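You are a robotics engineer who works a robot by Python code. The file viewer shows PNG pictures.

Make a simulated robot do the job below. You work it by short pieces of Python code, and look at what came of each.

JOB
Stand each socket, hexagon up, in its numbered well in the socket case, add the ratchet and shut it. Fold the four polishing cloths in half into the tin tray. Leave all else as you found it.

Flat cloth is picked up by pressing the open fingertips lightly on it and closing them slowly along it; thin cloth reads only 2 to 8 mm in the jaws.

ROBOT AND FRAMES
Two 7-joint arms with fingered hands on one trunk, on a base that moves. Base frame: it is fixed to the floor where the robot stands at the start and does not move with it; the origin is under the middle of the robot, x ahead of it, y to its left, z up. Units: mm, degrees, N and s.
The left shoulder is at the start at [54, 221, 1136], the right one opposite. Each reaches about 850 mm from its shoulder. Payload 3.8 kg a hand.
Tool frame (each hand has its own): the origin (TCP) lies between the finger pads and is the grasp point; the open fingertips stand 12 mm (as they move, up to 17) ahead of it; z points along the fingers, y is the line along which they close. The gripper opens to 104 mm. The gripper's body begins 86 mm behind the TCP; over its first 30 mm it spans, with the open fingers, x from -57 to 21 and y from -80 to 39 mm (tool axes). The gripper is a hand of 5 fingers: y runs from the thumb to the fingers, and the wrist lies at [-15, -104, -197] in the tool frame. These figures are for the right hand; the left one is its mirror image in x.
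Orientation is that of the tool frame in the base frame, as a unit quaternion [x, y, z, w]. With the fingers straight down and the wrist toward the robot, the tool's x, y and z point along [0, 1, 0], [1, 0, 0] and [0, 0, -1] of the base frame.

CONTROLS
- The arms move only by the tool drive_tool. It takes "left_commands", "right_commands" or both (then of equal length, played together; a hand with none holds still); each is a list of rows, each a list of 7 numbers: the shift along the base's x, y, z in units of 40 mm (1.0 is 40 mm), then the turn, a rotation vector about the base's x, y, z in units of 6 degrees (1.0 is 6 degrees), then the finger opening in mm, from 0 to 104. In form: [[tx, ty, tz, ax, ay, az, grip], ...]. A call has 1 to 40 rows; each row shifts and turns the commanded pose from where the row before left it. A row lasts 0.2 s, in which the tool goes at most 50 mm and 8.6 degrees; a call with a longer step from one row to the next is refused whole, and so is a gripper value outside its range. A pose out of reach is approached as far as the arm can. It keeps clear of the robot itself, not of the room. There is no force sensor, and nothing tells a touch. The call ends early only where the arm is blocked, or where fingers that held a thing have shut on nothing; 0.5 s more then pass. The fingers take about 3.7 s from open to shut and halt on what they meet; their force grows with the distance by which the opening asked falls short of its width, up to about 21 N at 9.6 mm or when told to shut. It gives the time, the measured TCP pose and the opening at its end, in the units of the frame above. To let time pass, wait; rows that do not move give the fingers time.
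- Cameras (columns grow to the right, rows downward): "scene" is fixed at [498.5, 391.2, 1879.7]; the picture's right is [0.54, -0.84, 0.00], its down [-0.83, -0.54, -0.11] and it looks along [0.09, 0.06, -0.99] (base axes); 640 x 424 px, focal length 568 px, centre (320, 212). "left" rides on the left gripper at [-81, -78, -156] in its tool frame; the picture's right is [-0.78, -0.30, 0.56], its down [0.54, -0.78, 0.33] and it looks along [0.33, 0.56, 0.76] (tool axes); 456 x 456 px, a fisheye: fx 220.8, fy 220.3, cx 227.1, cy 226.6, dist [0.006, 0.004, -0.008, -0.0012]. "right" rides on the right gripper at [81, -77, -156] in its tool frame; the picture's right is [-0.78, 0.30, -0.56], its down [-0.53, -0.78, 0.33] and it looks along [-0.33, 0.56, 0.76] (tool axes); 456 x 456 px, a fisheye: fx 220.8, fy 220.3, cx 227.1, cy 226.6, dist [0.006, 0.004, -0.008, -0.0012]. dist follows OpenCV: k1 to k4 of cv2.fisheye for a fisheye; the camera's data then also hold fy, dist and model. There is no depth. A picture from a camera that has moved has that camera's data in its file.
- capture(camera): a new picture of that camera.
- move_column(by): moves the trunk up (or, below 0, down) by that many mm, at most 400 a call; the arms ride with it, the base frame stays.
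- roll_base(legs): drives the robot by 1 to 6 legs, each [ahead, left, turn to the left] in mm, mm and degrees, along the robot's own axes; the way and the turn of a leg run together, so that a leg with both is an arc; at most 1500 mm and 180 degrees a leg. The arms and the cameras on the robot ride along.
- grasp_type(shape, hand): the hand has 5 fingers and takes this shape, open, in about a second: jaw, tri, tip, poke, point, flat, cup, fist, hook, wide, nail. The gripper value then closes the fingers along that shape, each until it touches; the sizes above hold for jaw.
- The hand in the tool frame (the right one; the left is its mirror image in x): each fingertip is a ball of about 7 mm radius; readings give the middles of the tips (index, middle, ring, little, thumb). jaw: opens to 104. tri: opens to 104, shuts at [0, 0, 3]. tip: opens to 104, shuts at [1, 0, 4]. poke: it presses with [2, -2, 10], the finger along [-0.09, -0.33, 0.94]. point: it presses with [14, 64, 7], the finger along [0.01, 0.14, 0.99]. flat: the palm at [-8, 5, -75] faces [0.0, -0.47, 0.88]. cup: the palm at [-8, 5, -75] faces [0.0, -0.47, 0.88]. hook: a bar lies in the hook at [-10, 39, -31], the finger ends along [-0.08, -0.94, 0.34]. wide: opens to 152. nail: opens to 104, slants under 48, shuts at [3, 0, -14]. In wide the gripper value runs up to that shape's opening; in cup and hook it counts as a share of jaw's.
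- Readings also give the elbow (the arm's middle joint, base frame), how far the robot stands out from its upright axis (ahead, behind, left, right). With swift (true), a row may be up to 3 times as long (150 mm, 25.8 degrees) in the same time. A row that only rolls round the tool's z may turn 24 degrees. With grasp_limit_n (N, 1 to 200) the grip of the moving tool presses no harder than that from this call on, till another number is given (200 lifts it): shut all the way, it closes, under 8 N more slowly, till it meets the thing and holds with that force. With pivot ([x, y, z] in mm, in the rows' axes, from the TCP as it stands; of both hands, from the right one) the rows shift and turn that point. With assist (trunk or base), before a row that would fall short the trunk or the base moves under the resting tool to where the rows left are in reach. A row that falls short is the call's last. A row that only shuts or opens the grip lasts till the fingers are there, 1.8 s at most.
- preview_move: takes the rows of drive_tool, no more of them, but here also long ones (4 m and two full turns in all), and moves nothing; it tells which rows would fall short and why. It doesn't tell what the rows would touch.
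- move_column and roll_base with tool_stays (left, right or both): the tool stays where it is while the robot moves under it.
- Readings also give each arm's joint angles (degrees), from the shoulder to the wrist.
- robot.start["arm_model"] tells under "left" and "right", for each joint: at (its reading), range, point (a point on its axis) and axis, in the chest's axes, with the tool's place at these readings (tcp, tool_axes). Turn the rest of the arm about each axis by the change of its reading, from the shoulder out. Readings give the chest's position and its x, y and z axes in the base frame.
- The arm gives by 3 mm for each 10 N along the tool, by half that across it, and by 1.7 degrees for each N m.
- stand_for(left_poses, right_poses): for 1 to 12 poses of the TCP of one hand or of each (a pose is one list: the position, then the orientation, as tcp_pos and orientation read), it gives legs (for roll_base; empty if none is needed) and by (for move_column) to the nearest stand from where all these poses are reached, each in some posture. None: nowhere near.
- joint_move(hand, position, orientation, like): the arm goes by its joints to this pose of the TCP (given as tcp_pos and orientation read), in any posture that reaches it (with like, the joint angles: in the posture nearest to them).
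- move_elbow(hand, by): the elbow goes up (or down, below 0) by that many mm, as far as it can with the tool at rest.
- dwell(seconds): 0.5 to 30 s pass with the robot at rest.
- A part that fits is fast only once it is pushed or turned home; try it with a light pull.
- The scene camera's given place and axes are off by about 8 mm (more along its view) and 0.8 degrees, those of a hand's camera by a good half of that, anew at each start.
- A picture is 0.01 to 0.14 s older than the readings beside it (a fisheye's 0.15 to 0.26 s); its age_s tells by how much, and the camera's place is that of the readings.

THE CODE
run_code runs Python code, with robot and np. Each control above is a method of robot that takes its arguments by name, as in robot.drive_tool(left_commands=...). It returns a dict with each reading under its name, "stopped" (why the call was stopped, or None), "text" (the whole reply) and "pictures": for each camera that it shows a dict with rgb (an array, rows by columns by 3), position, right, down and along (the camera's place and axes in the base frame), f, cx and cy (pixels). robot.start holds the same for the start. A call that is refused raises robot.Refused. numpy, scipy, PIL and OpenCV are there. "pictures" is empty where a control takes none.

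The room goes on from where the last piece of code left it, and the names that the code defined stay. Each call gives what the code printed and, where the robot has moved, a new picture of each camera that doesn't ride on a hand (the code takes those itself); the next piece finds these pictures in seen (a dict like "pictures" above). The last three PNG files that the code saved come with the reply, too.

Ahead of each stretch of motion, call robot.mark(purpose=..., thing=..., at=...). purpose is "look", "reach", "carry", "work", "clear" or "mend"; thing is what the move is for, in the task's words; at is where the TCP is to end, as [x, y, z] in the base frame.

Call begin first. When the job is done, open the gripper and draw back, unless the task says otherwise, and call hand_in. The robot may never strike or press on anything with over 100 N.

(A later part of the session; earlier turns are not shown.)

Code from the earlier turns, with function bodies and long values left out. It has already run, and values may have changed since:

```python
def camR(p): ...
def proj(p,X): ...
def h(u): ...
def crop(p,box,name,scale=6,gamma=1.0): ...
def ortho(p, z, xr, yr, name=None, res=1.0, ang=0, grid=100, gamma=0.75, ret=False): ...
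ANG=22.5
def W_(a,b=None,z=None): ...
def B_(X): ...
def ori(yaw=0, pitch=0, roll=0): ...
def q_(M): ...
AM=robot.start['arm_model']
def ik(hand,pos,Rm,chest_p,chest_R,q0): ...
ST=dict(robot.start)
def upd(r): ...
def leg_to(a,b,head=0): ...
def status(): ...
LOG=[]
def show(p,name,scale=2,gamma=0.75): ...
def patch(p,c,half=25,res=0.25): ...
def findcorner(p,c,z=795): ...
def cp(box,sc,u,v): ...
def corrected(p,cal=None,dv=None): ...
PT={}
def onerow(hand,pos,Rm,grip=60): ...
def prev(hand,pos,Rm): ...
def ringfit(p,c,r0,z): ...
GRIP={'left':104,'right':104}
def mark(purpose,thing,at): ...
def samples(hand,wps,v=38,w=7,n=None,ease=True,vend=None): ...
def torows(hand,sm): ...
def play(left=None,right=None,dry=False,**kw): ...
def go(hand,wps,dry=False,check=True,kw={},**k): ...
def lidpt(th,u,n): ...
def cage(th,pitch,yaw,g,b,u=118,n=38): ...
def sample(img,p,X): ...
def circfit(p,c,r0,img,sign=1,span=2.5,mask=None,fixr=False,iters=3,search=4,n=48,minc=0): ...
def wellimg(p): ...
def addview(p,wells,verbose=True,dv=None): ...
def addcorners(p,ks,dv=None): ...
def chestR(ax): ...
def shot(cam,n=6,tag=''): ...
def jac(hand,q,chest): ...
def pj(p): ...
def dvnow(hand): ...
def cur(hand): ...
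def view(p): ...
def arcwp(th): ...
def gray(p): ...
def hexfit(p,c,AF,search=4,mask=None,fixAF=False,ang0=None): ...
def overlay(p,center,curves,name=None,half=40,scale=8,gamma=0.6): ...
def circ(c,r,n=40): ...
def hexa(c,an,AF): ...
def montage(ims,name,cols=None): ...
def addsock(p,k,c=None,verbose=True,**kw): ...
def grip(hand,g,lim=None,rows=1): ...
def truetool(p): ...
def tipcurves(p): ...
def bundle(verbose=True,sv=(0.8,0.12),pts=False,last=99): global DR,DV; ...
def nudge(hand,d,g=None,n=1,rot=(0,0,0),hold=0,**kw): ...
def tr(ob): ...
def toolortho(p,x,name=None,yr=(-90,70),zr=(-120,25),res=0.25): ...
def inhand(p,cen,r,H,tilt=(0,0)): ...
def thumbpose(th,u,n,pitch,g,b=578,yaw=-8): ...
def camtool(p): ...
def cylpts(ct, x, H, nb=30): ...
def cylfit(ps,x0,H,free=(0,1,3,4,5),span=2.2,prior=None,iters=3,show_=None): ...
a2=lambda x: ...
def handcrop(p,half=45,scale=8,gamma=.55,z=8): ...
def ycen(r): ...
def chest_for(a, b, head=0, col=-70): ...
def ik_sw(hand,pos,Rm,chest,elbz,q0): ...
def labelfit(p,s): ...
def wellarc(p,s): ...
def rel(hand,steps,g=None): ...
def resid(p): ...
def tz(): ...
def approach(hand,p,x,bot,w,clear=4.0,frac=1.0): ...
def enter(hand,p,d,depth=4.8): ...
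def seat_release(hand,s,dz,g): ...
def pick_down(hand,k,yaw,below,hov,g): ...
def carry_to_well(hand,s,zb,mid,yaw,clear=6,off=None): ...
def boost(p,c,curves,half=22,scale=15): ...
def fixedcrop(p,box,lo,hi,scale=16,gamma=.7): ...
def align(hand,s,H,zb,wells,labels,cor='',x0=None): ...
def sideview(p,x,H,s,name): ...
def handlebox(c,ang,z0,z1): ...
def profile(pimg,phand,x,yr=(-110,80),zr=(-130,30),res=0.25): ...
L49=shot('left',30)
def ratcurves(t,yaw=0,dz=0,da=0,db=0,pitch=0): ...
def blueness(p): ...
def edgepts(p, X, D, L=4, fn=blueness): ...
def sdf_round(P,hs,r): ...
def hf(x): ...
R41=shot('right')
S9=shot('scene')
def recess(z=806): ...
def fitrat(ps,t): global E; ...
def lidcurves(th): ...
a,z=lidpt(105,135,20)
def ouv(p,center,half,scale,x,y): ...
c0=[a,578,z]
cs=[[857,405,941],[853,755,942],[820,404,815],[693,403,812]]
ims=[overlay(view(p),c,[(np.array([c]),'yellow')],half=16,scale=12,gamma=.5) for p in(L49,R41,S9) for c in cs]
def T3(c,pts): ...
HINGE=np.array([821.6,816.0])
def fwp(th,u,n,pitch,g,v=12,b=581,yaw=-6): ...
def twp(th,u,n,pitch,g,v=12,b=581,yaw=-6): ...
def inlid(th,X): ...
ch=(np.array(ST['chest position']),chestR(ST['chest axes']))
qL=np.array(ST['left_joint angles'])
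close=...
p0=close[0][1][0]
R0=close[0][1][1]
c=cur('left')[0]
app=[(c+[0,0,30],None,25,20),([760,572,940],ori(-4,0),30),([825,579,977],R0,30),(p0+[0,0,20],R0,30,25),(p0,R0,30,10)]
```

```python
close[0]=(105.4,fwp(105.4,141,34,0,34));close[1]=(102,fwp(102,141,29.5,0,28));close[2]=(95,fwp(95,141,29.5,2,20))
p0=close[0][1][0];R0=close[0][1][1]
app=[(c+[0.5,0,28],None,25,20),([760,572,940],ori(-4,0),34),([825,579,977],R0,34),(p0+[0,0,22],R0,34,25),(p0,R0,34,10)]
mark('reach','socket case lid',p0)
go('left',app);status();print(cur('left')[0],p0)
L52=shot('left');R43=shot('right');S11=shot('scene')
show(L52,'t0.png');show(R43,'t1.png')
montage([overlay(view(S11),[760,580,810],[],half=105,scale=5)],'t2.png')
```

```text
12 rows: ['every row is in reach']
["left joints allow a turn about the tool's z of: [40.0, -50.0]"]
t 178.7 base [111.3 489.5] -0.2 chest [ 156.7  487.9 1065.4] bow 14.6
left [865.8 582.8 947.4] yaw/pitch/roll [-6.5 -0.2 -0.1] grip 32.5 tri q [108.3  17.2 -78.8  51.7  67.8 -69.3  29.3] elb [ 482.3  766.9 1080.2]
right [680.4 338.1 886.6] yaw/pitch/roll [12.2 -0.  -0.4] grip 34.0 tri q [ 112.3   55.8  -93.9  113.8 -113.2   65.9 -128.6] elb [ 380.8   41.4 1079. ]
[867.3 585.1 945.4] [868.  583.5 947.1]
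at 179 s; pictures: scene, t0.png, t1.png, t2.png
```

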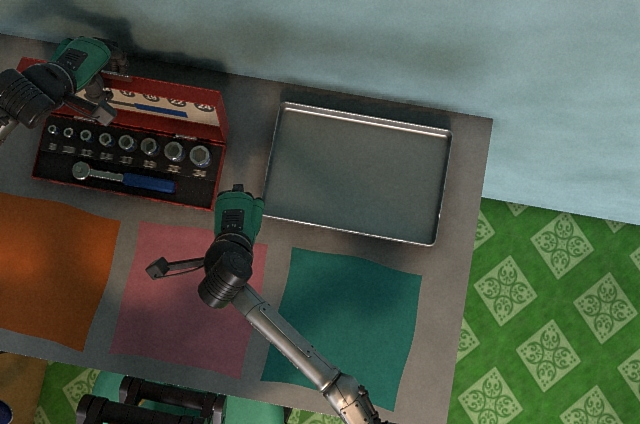

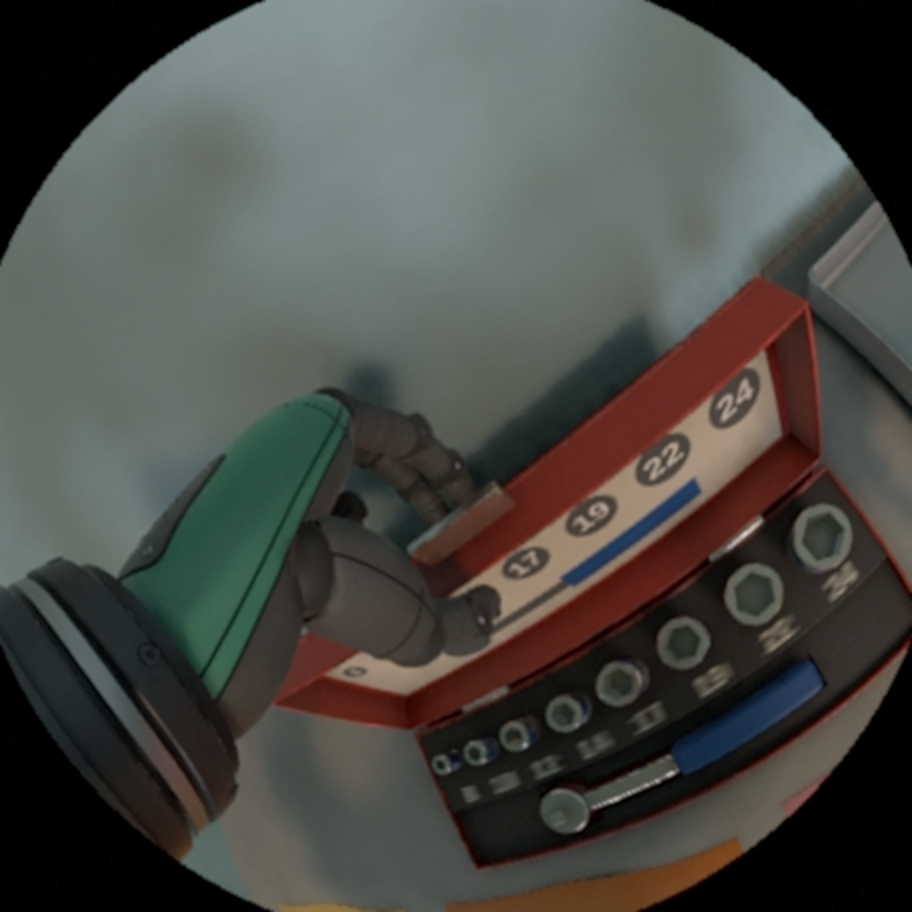

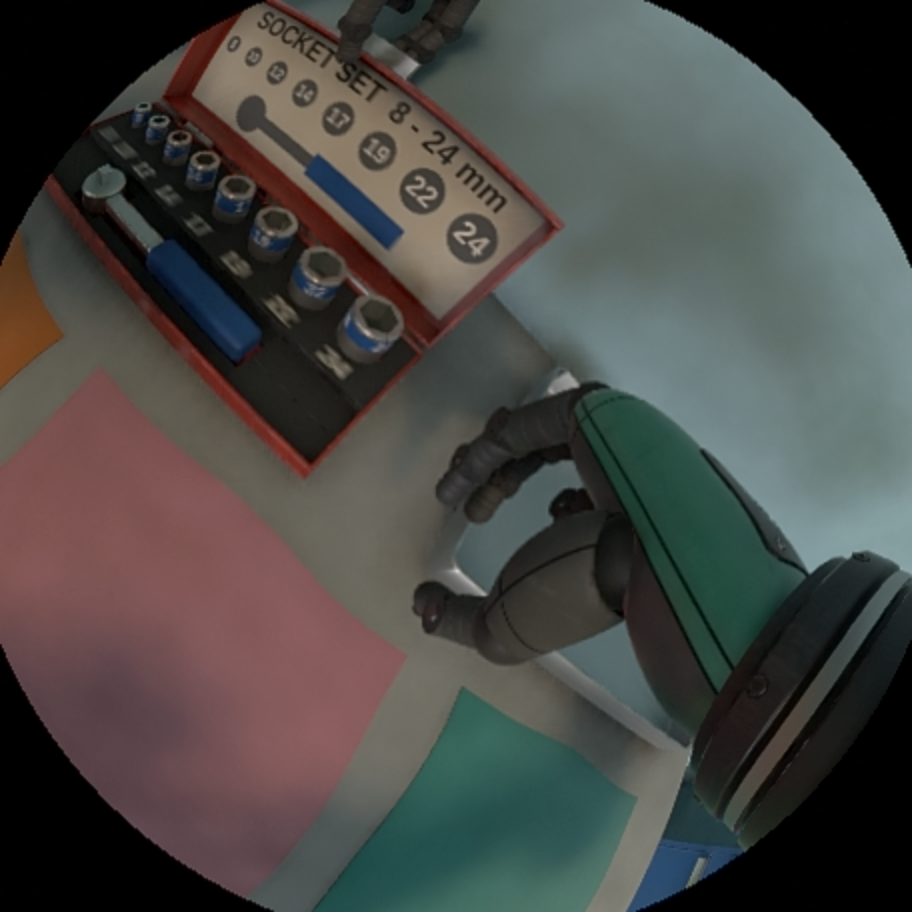

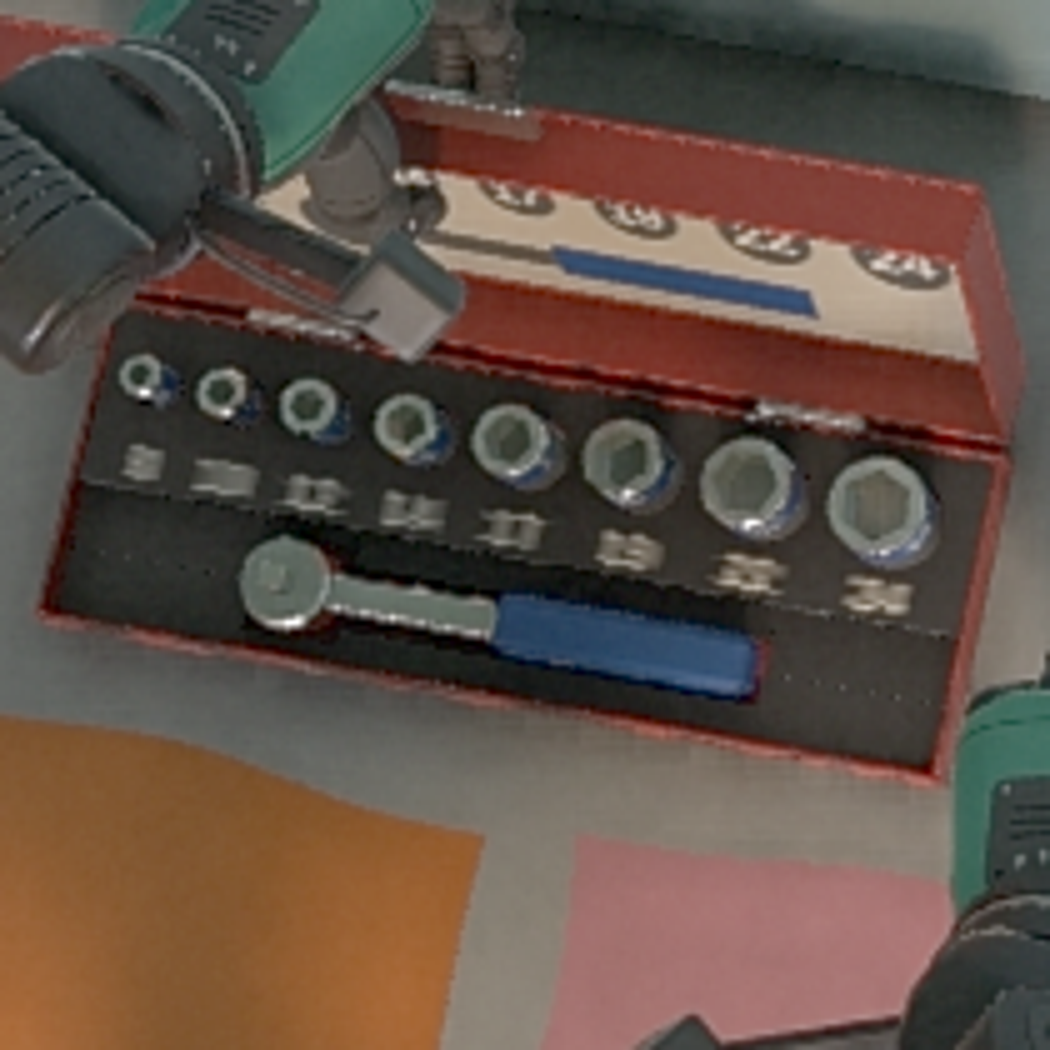

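```python
fitrat((L52,R43,S11),np.array([722,565.5,813.]))
hh=np.array([721.5,661,810.])
ims=[overlay(view(p),hh,[(circ(hh+[0,0,z],17),'red') for z in(-7.5,7.5)]+[(recess(806),'yellow')],half=22,scale=12,gamma=.5) for p in(L52,R43,S11)]
ims+=[overlay(view(p),np.array([722,490,810.]),ratcurves(np.array([722,564,815.2]))[:1]+[(recess(806),'lime')],half=22,scale=12,gamma=.5) for p in(L52,R43,S11)]
montage(ims,'u0.png',cols=3)
montage([overlay(view(R43),cur('left')[0],[],half=35,scale=10),handcrop(L52,half=50,scale=7)],'u1.png')
```

```text
[722.  532.2 815.1   0.6   0.8  19.   14.9  -0.6   7.5] 0.7215608150672255
tail [722.4 484.2 814.4] front [721.5 580.2 815.8] head [720.8 662.2 817. ]
at 179 s; pictures: u0.png, u1.png
```

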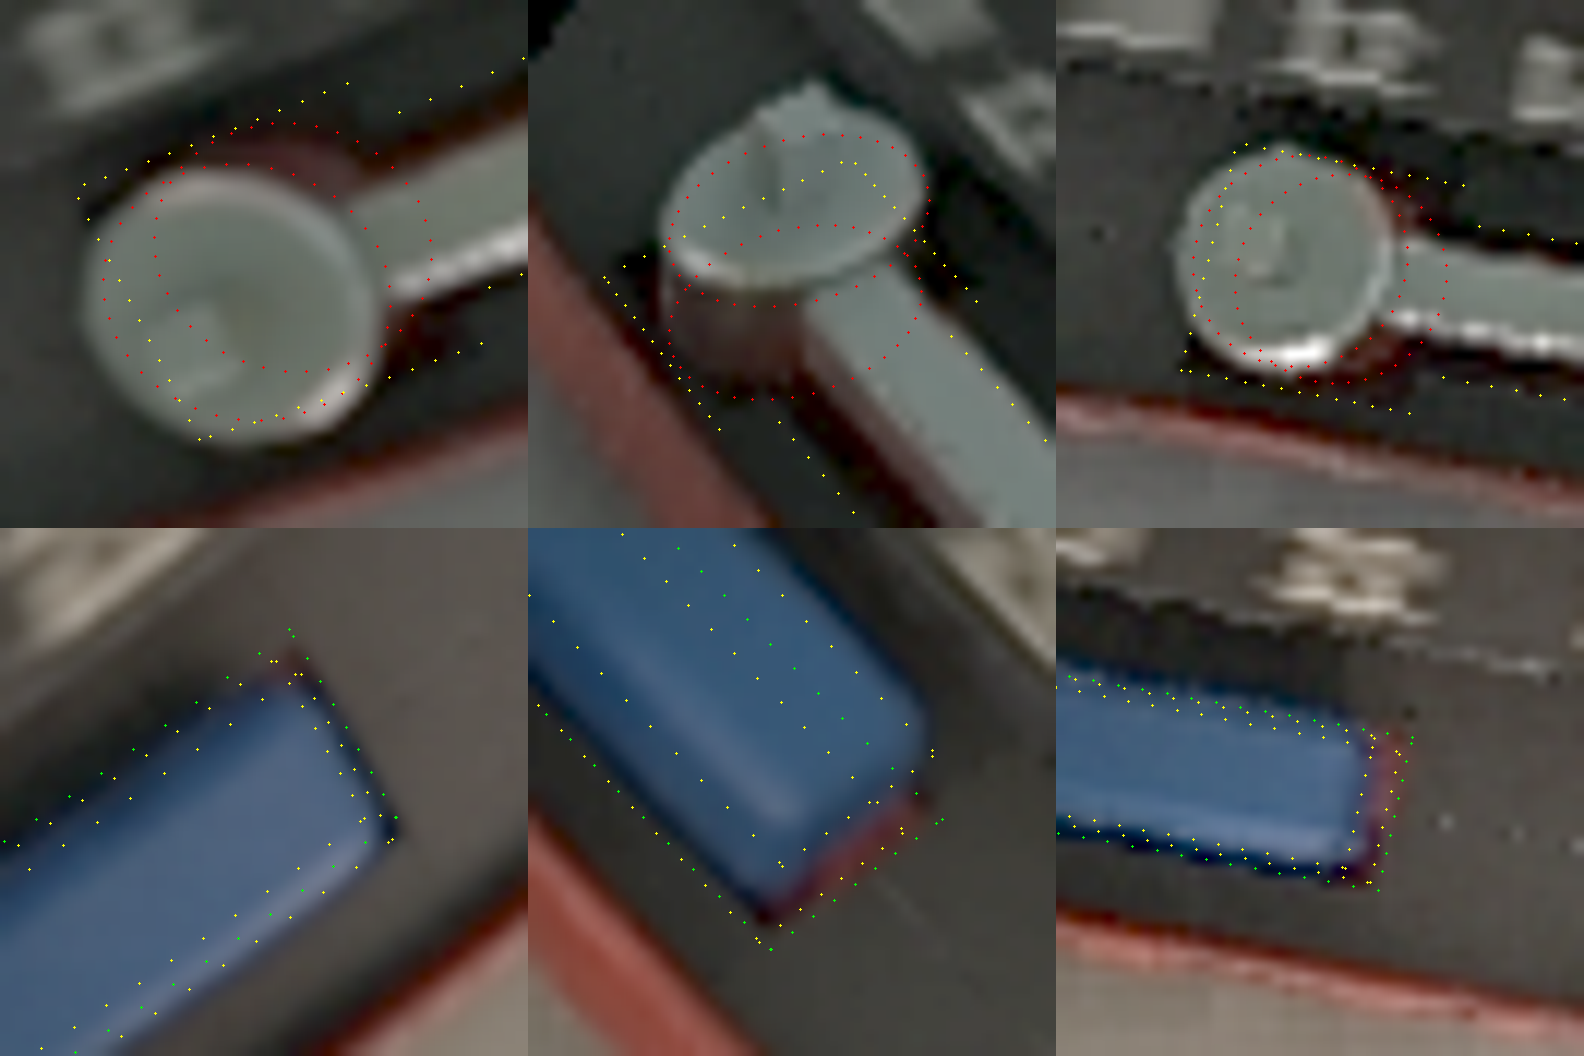

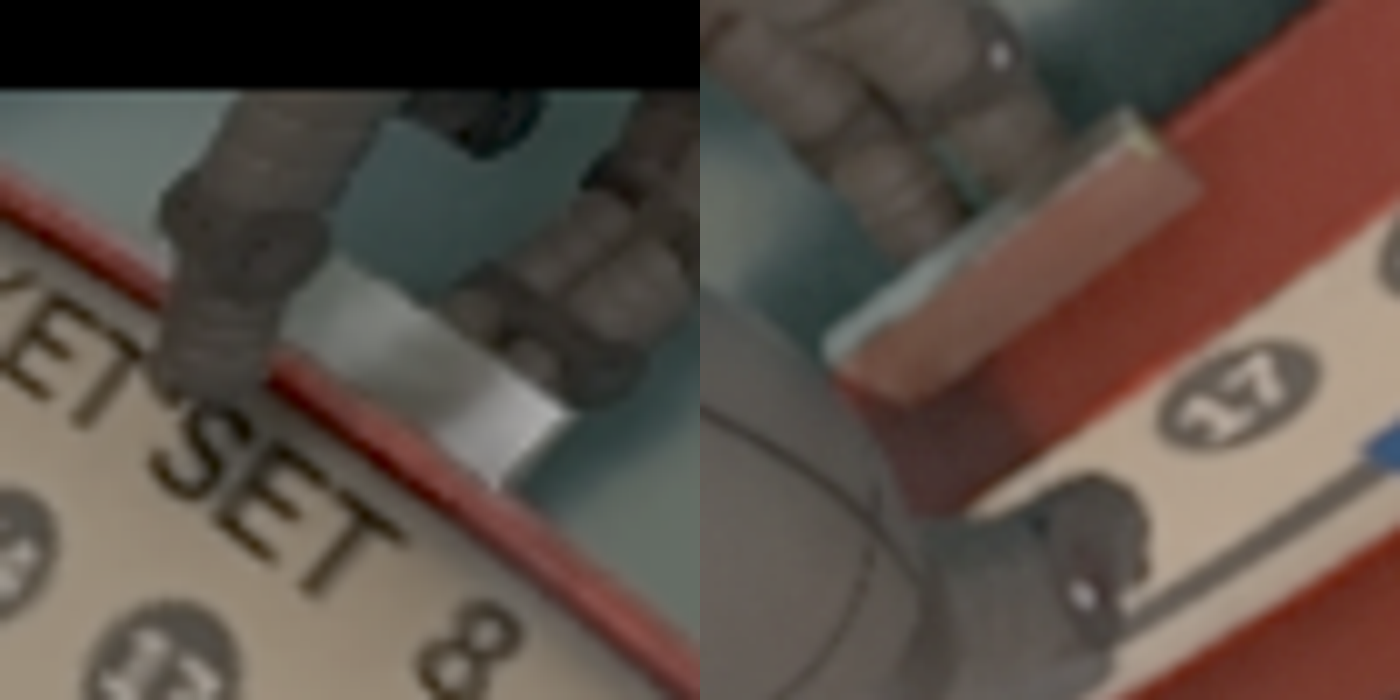

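```python
def T4(c,pts): return tr([ouv(p,c,22,12,x,y) for p,x,y in pts])
print('head top',T4(hh,[(L52,236,307),(R43,793-528,203),(S11,1286-1056,258)]))
c2=np.array([722,490,810.])
print('recess corner near',T4(c2,[(L52,408,842-528),(R43,765-528,930-528),(S11,1370-1056,884-528)]))
print('recess corner far',T4(c2,[(L52,297,645-528),(R43,932-528,800-528),(S11,1400-1056,724-528)]))
cv_=lambda zc:[(np.array([[722.2+s,b,zc+z] for s in(-9.5,9.5) for z in(7.5,) for b in np.arange(484,580,3)]+[[722.2+s,b,zc+z] for s in(-10.7,) for z in(-7.5,) for b in np.arange(484,580,3)]),'yellow'),(np.vstack([circ([720.8,662,zc+z],17) for z in(-7.5,7.5)]),'red'),(recess(810)+[0,0.7,0],'lime')]
montage([overlay(view(p),[722,570,812],cv_(813.7),half=hf_,scale=sc) for p,hf_,sc in((L52,80,6),(R43,68,7))],'u2.png')
```

```text
head top (array([721. , 661.9, 819.6]), [0.4, 0.1, 0.5])
recess corner near (array([709. , 479.9, 811.1]), [0.8, 0.5, 1.3])
recess corner far (array([734.5, 480.6, 809.7]), [0.9, 1.1, 1.7])
at 179 s; pictures: u2.png
```

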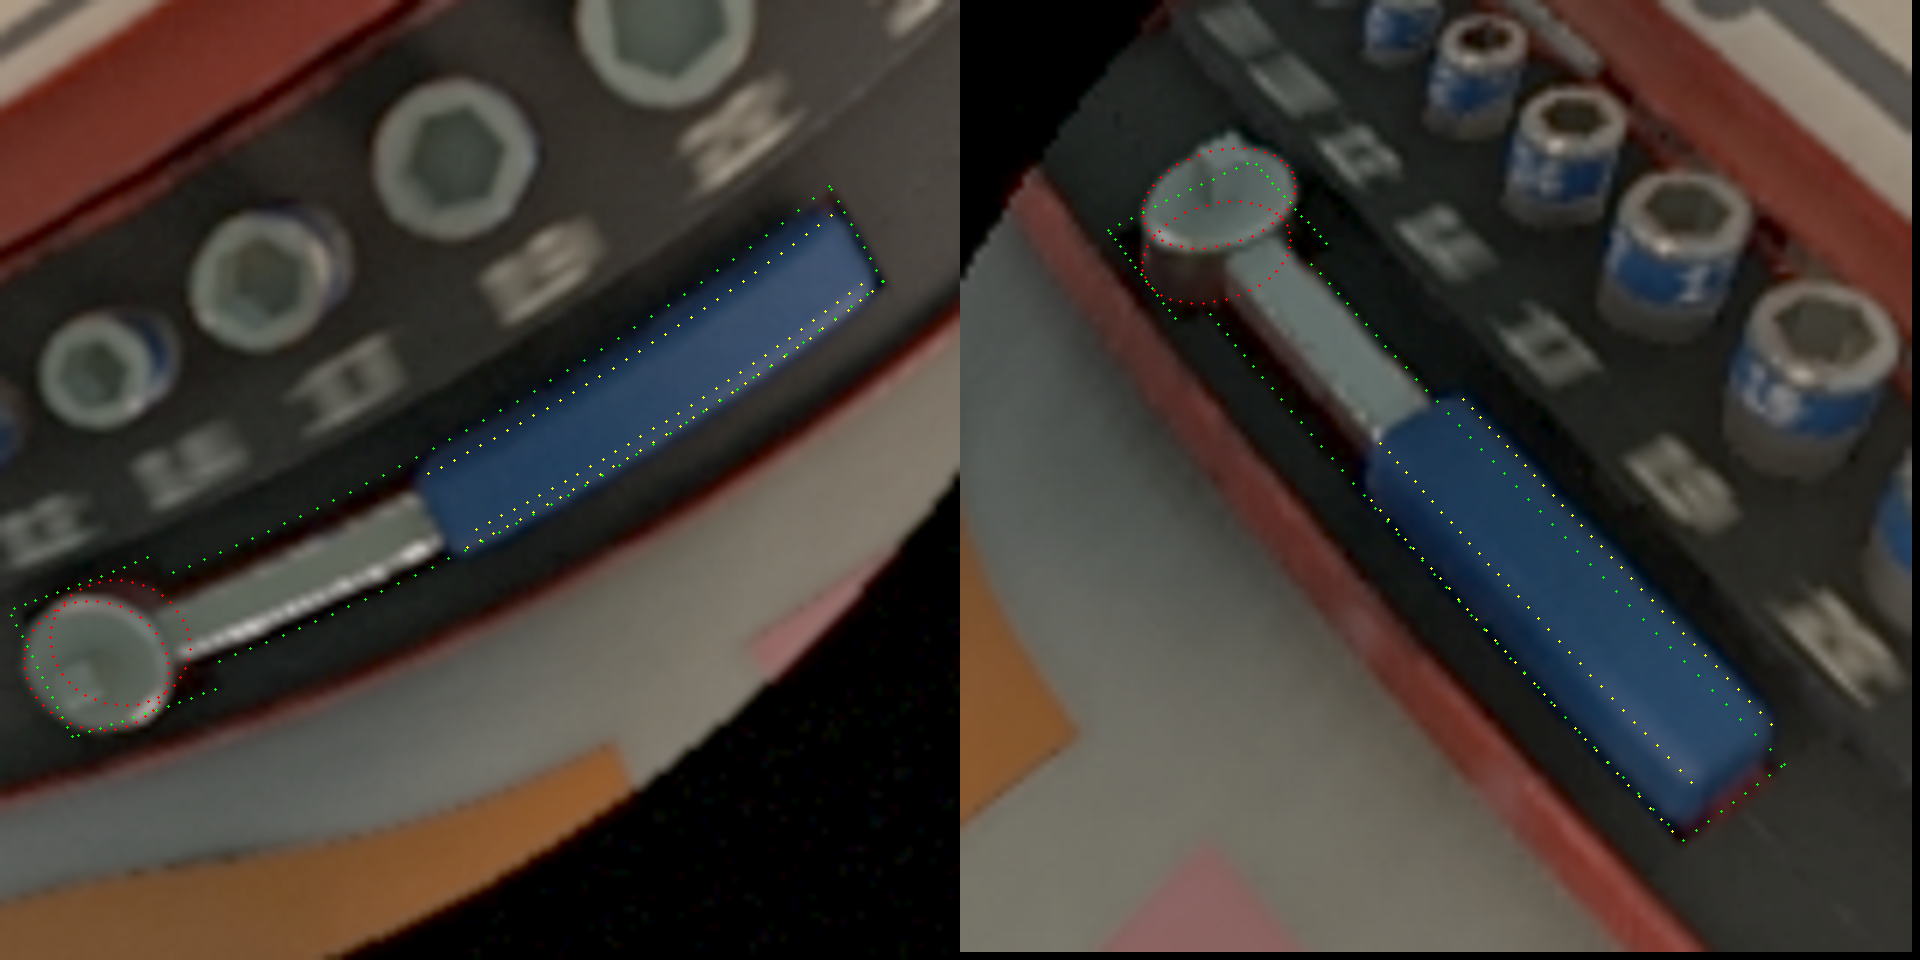

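```python
wps=[w for _,w in close[1:]]
mark('work','socket case lid',wps[-1][0])
go('left',wps);status();print(cur('left')[0],wps[-1][0])
L53=shot('left');R44=shot('right');S12=shot('scene')
show(L53,'v0.png');show(R44,'v1.png')
```

```text
26 rows: ['every row is in reach']
["left joints allow a turn about the tool's z of: [90.0, -130.0]"]
t 184.4 base [111.3 489.5] -0.2 chest [ 154.9  488.4 1065.3] bow 14.5
left [688.5 578.6 849.9] yaw/pitch/roll [-6.3 50.5  0. ] grip 40.3 tri q [ 77.4  52.8 -93.  126.2 -28.9 -69.9  99.2] elb [373.7 923.4 963. ]
right [678.5 338.4 888.2] yaw/pitch/roll [12.2 -0.  -0.4] grip 34.0 tri q [ 112.3   55.8  -93.9  113.8 -113.2   65.9 -128.6] elb [ 380.8   41.4 1079. ]
[689.7 578.7 848.9] [695.5 579.4 845. ]
at 184 s; pictures: scene, v0.png, v1.png
```

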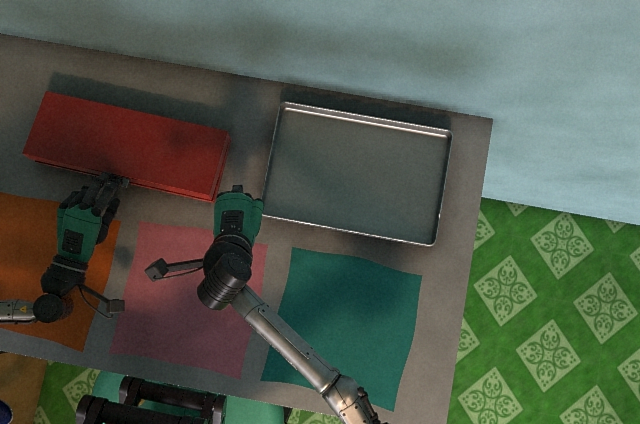

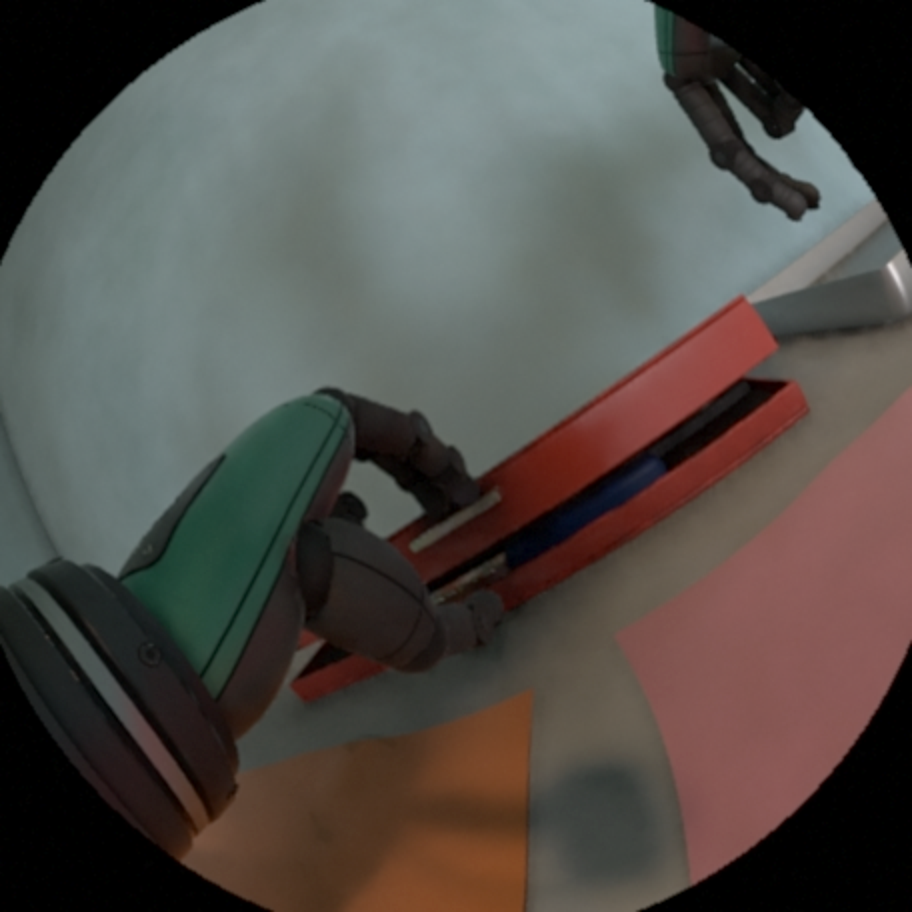

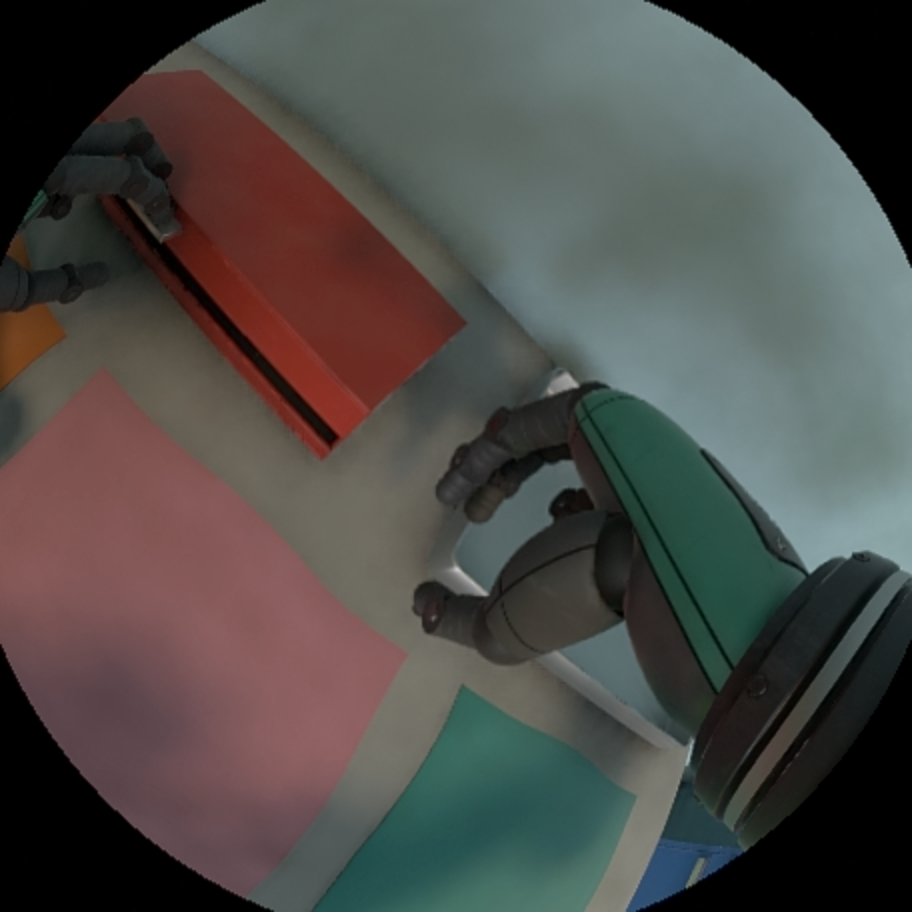

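```python
ortho(view(S12),815,(660,900),(370,800),'w0.png',res=.35,ang=ANG,grid=20,gamma=.6)
t,Rm=truetool(L53);print([np.round(t+Rm@x,1) for x in L53['tips']])
montage([overlay(view(R44),[700,585,850],[],half=35,scale=10,gamma=.5),handcrop(L53,half=50,scale=7)],'w1.png')
print('case fr',tr([(view(L53),h(797),h(381)),(view(R44),h(333),h(449))]),'lid fr bottom',tr([(view(L53),h(778),h(345)),(view(R44),h(338),h(441))]),'lid fr top',tr([(view(L53),h(743),h(296)),(view(R44),h(371),h(411))]))
print(robot.preview_move(left_commands=[[0,0,0,0,0,0,38]])['text'])
```

```text
[array([707.7, 567.9, 866.2]), array([713.8, 583.9, 869.9]), array([645.8, 608.2, 878.1]), array([641. , 620.7, 882.1]), array([674.5, 580.4, 826.2])]
case fr (array([711.6, 403.1, 816.9]), [0.6, 0.6]) lid fr bottom (array([706.4, 405.3, 838.3]), [0.6, 0.6]) lid fr top (array([716. , 403.8, 865.6]), [0.2, 0.2])
every row is in reach
left fingertips at the last pose, as now bent (base frame): [[442.0, 796.0, 864.0], [441.0, 813.0, 867.0], [369.0, 811.0, 876.0], [360.0, 820.0, 880.0], [406.0, 795.0, 824.0]]
at 184 s; pictures: scene, w0.png, w1.png
```

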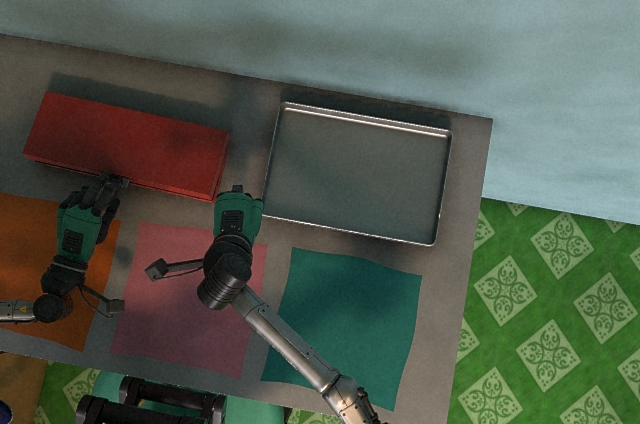

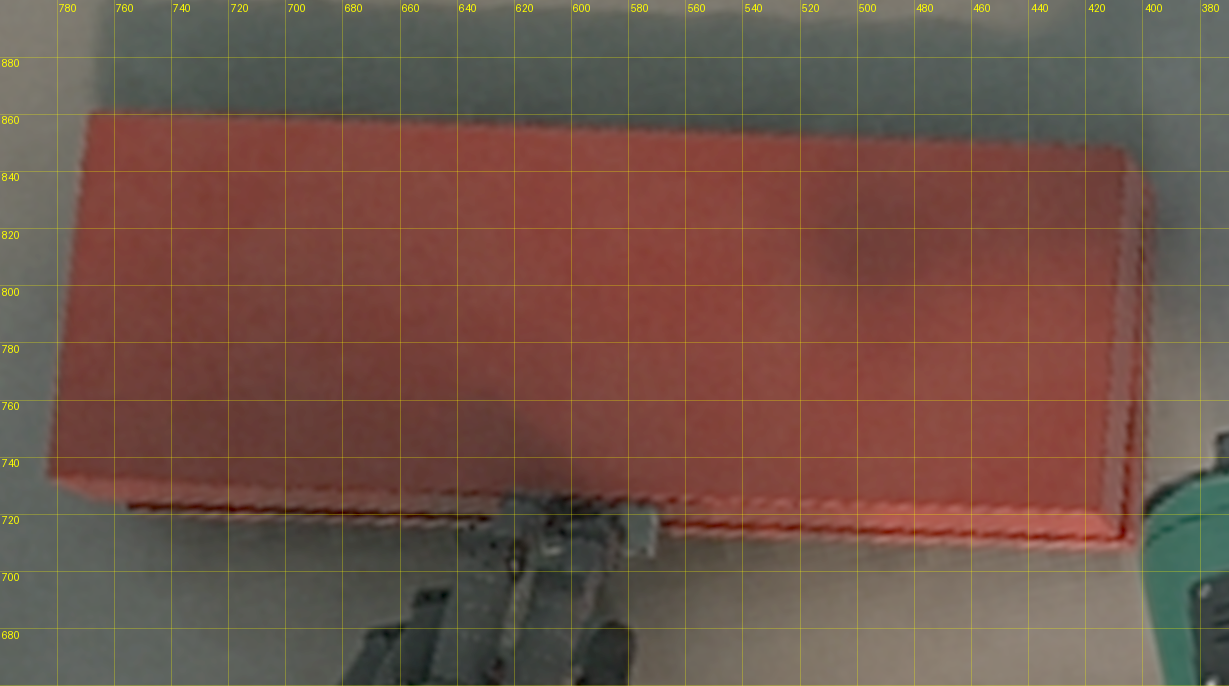

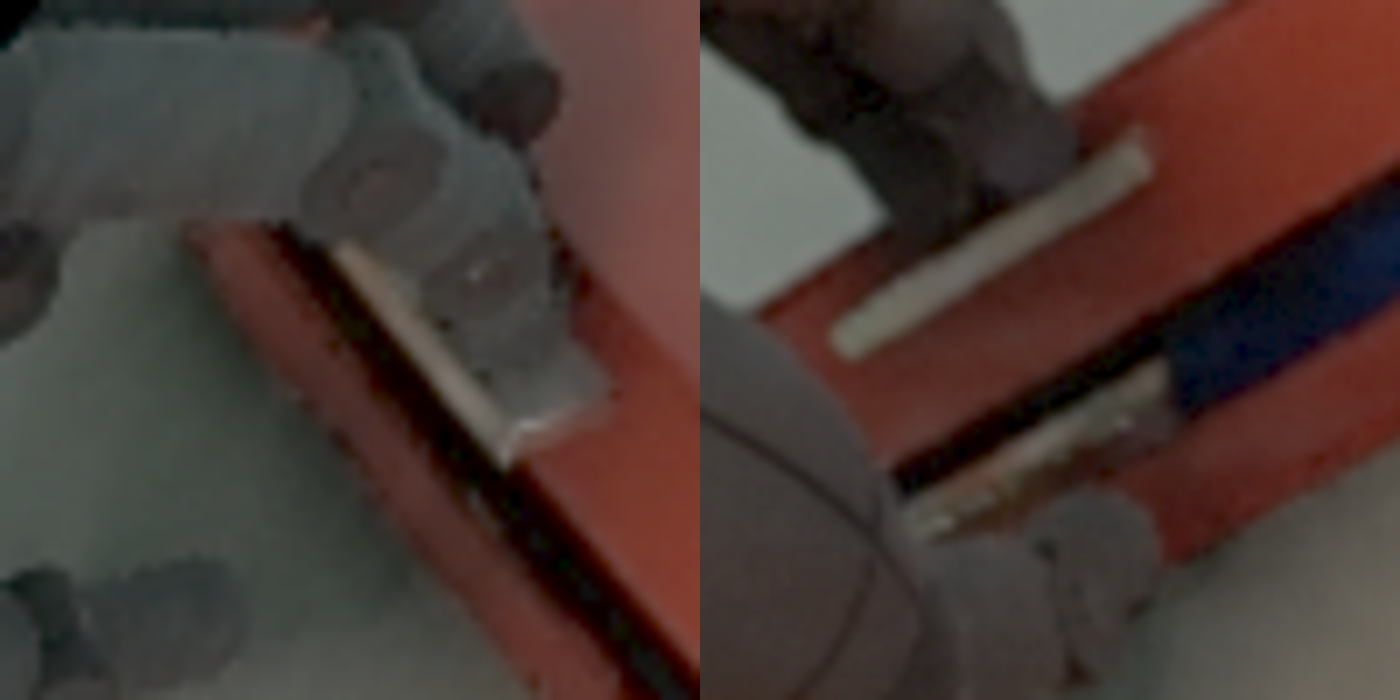

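```python
mark('mend','socket case lid',[688,579,829])
steps=[((-7,0,0),38),((-3,0,-3),32),((0,0,-5),26),((1,0,-5),20),((1,0,-3),20),((0,0,0),20)]
rows=[[*[float(x) for x in W_(np.array(d,float))/40],0,0,0,g] for d,g in steps]
r=upd(robot.drive_tool(left_commands=rows));GRIP['left']=20;status()
L54=shot('left');R45=shot('right');S13=shot('scene')
t,Rm=truetool(L54);print(t,[np.round(t+Rm@x,1) for x in L54['tips']])
show(L54,'x0.png');crop(R45,(0,20,260,260),'x1.png',4,.6)
```

```text
t 185.9 base [111.3 489.5] -0.2 chest [ 155.8  487.7 1066.1] bow 14.5
left [686.  577.8 834.8] yaw/pitch/roll [-6.7 50.4  0.1] grip 26.8 tri q [ 76.5  52.4 -94.7 125.2 -31.4 -69.9 101.1] elb [372.  921.7 959. ]
right [679.7 337.9 886.9] yaw/pitch/roll [12.2 -0.  -0.4] grip 34.0 tri q [ 112.2   55.8  -94.   113.7 -113.3   65.8 -128.6] elb [ 380.8   41.4 1079. ]
[687.1 577.8 833.7] [array([702. , 568.6, 847.7]), array([704.5, 583.9, 847.6]), array([641.1, 608.2, 865.6]), array([637.7, 620.3, 869.2]), array([679.8, 577.2, 823. ])]
at 188 s; pictures: scene, x0.png, x1.png
```

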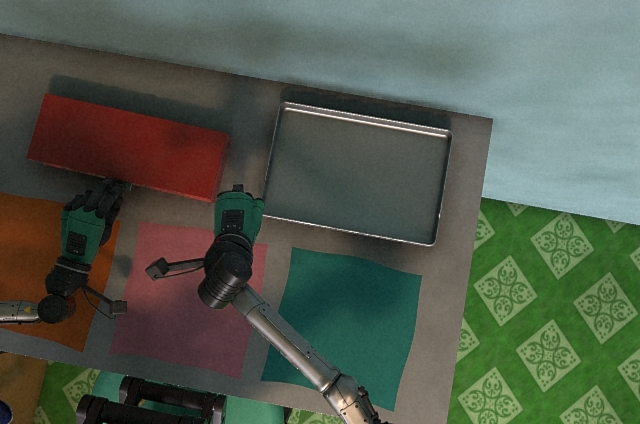

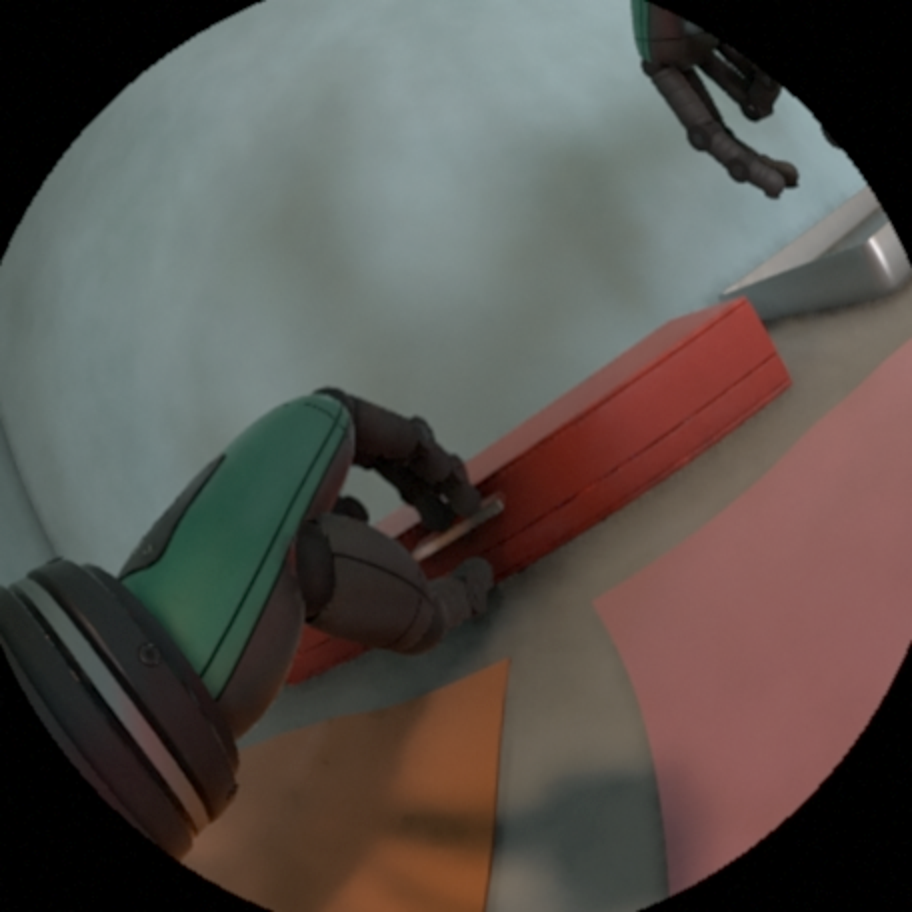

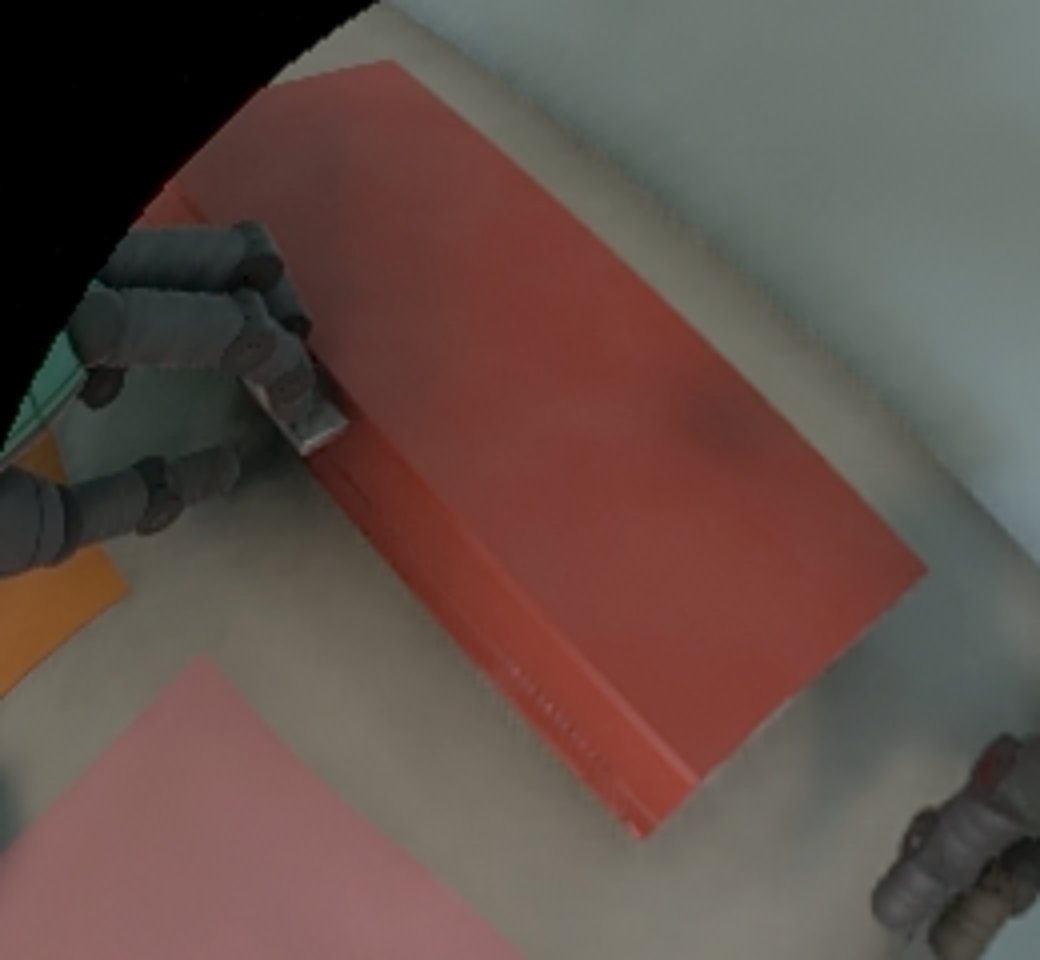

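```python
ortho(view(S13),830,(660,960),(-70,350),'y0.png',res=.4,ang=ANG,grid=20,gamma=.7)
ortho(view(S11),800,(340,700),(-60,900),'y1.png',res=.6,ang=ANG,grid=50,gamma=.7)
# views that see the tray well
def sees(p,X):
    q=view(p);uv=proj(q,W_(X));c=(W_(X)-q['position'])@camR(q).T
    return c[2]>0 and np.hypot(uv[0]-227,uv[1]-227)<215
print([(p['id'],p['cam'],np.round(B_(view(p)['position'])).tolist()) for p in LOG if p['cam']!='scene' and all(sees(p,x) for x in([700,310,830],[925,310,830],[700,-25,830],[925,-25,830]))])
print([(p['id'],p['cam'],np.round(B_(view(p)['position'])).tolist()) for p in LOG if p['cam']!='scene' and all(sees(p,PT[k]) for k in('y_fr','y_nl','y_nr'))])
```

```text
[(1, 'left', [426.0, 239.0, 1234.0]), (4, 'right', [610.0, 480.0, 1226.0]), (7, 'right', [610.0, 480.0, 1155.0]), (20, 'right', [653.0, 366.0, 1077.0]), (21, 'right', [653.0, 366.0, 1077.0]), (23, 'right', [653.0, 366.0, 1077.0]), (26, 'right', [654.0, 366.0, 1077.0]), (30, 'right', [653.0, 366.0, 1077.0]), (32, 'right', [653.0, 366.0, 1077.0]), (34, 'right', [652.0, 366.0, 1078.0]), (36, 'right', [653.0, 366.0, 1077.0]), (39, 'left', [375.0, 595.0, 1018.0]), (42, 'left', [372.0, 595.0, 985.0]), (43, 'left', [371.0, 598.0, 986.0]), (51, 'left', [333.0, 298.0, 1016.0]), (52, 'left', [332.0, 304.0, 984.0]), (53, 'left', [332.0, 304.0, 984.0]), (58, 'left', [295.0, 236.0, 1012.0]), (59, 'left', [294.0, 239.0, 981.0]), (60, 'left', [294.0, 241.0, 982.0]), (76, 'right', [722.0, 532.0, 1014.0]), (77, 'left', [655.0, 877.0, 1006.0]), (78, 'left', [655.0, 876.0, 1006.0]), (79, 'right', [719.0, 529.0, 1003.0]), (80, 'left', [654.0, 877.0, 1006.0]), (81, 'left', [654.0, 877.0, 1006.0]), (89, 'left', [654.0, 877.0, 1006.0]), (92, 'left', [654.0, 877.0, 1006.0]), (95, 'right', [551.0, 348.0, 1014.0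]), (96, 'right', [552.0, 349.0, 984.0]), (97, 'right', [551.0, 349.0, 985.0]), (99, 'left', [654.0, 877.0, 1006.0]), (103, 'right', [591.0, 406.0, 1043.0]), (105, 'left', [654.0, 877.0, 1006.0]), (106, 'left', [658.0, 880.0, 970.0]), (107, 'left', [659.0, 881.0, 969.0]), (109, 'right', [591.0, 406.0, 1043.0]), (112, 'right', [590.0, 406.0, 1044.0]), (115, 'right', [590.0, 406.0, 1044.0]), (118, 'right', [591.0, 406.0, 1044.0]), (121, 'right', [589.0, 406.0, 1045.0]), (124, 'right', [590.0, 406.0, 1044.0])]
[(3, 'left', [418.0, 763.0, 1232.0]), (6, 'left', [419.0, 761.0, 1162.0]), (9, 'left', [418.0, 761.0, 1164.0]), (12, 'left', [418.0, 761.0, 1163.0]), (16, 'left', [418.0, 761.0, 1163.0]), (27, 'left', [850.0, 782.0, 973.0])]
at 188 s; pictures: y0.png, y1.png
```

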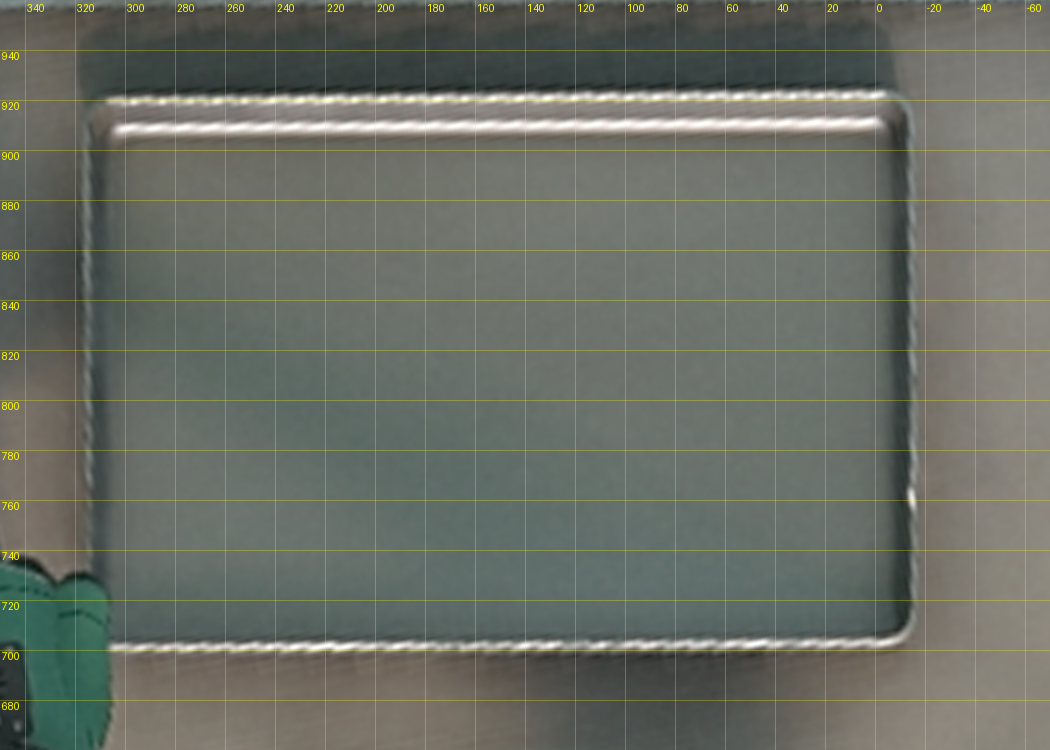

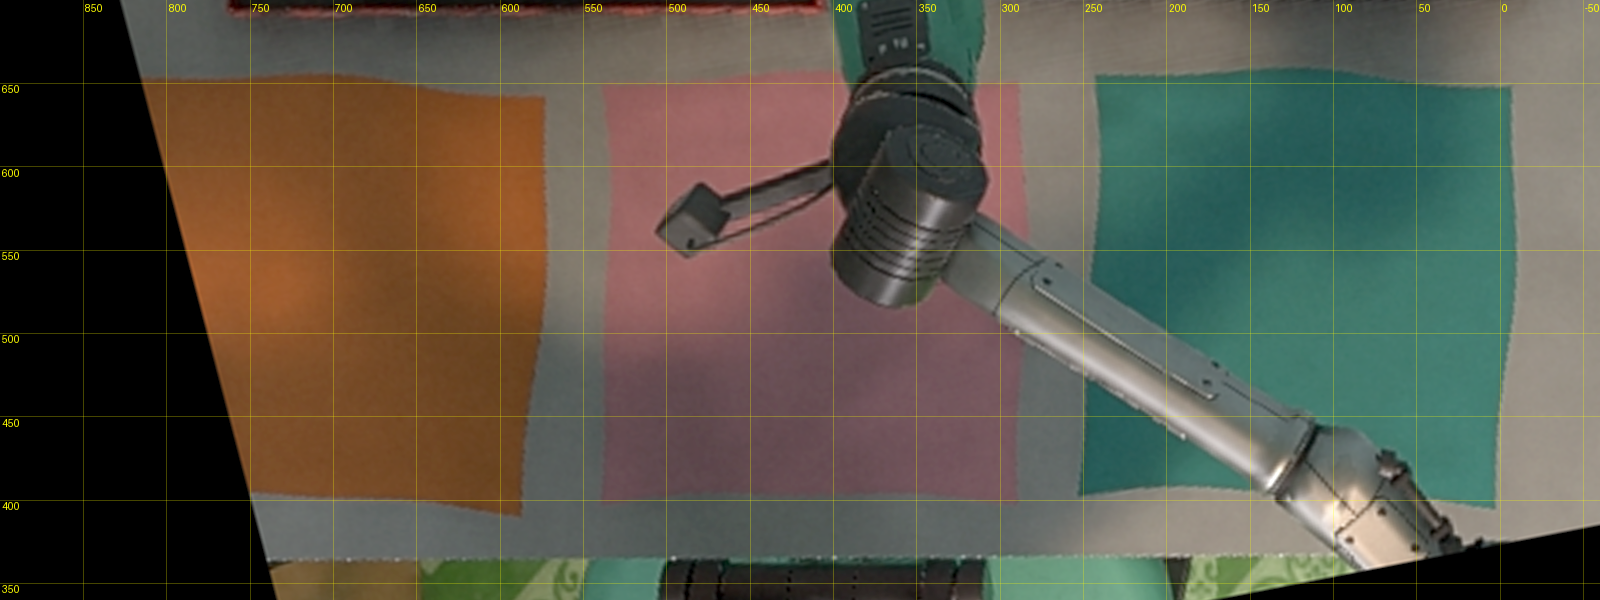

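```python
def traycurves(z=830,ins=0):
    out=[]
    for s in np.linspace(0,1,25):
        for a0 in(702+ins,921.3-ins): out.append([a0+1-2*s,-15+ins+(331-2*ins)*s,z])
        for b0 in(-15+ins,316-ins): out.append([702+ins+(219.3-2*ins)*s,b0,z])
    return np.array(out)
ims=[overlay(view(LOG[i]),[812,150,820],[(traycurves(),'yellow'),(traycurves(801,8),'cyan')],half=hh_,scale=sc) for i,hh_,sc in((58,70,7),(4,95,5))]
montage(ims,'z0.png')
ortho(view(LOG[3]),800,(340,700),(540,1160),'z1.png',res=.5,ang=ANG,grid=50,gamma=.7)
ortho(view(LOG[16]),800,(340,700),(540,1160),'z2.png',res=.5,ang=ANG,grid=50,gamma=.7)
```

```text
at 188 s; pictures: z0.png, z1.png, z2.png
```

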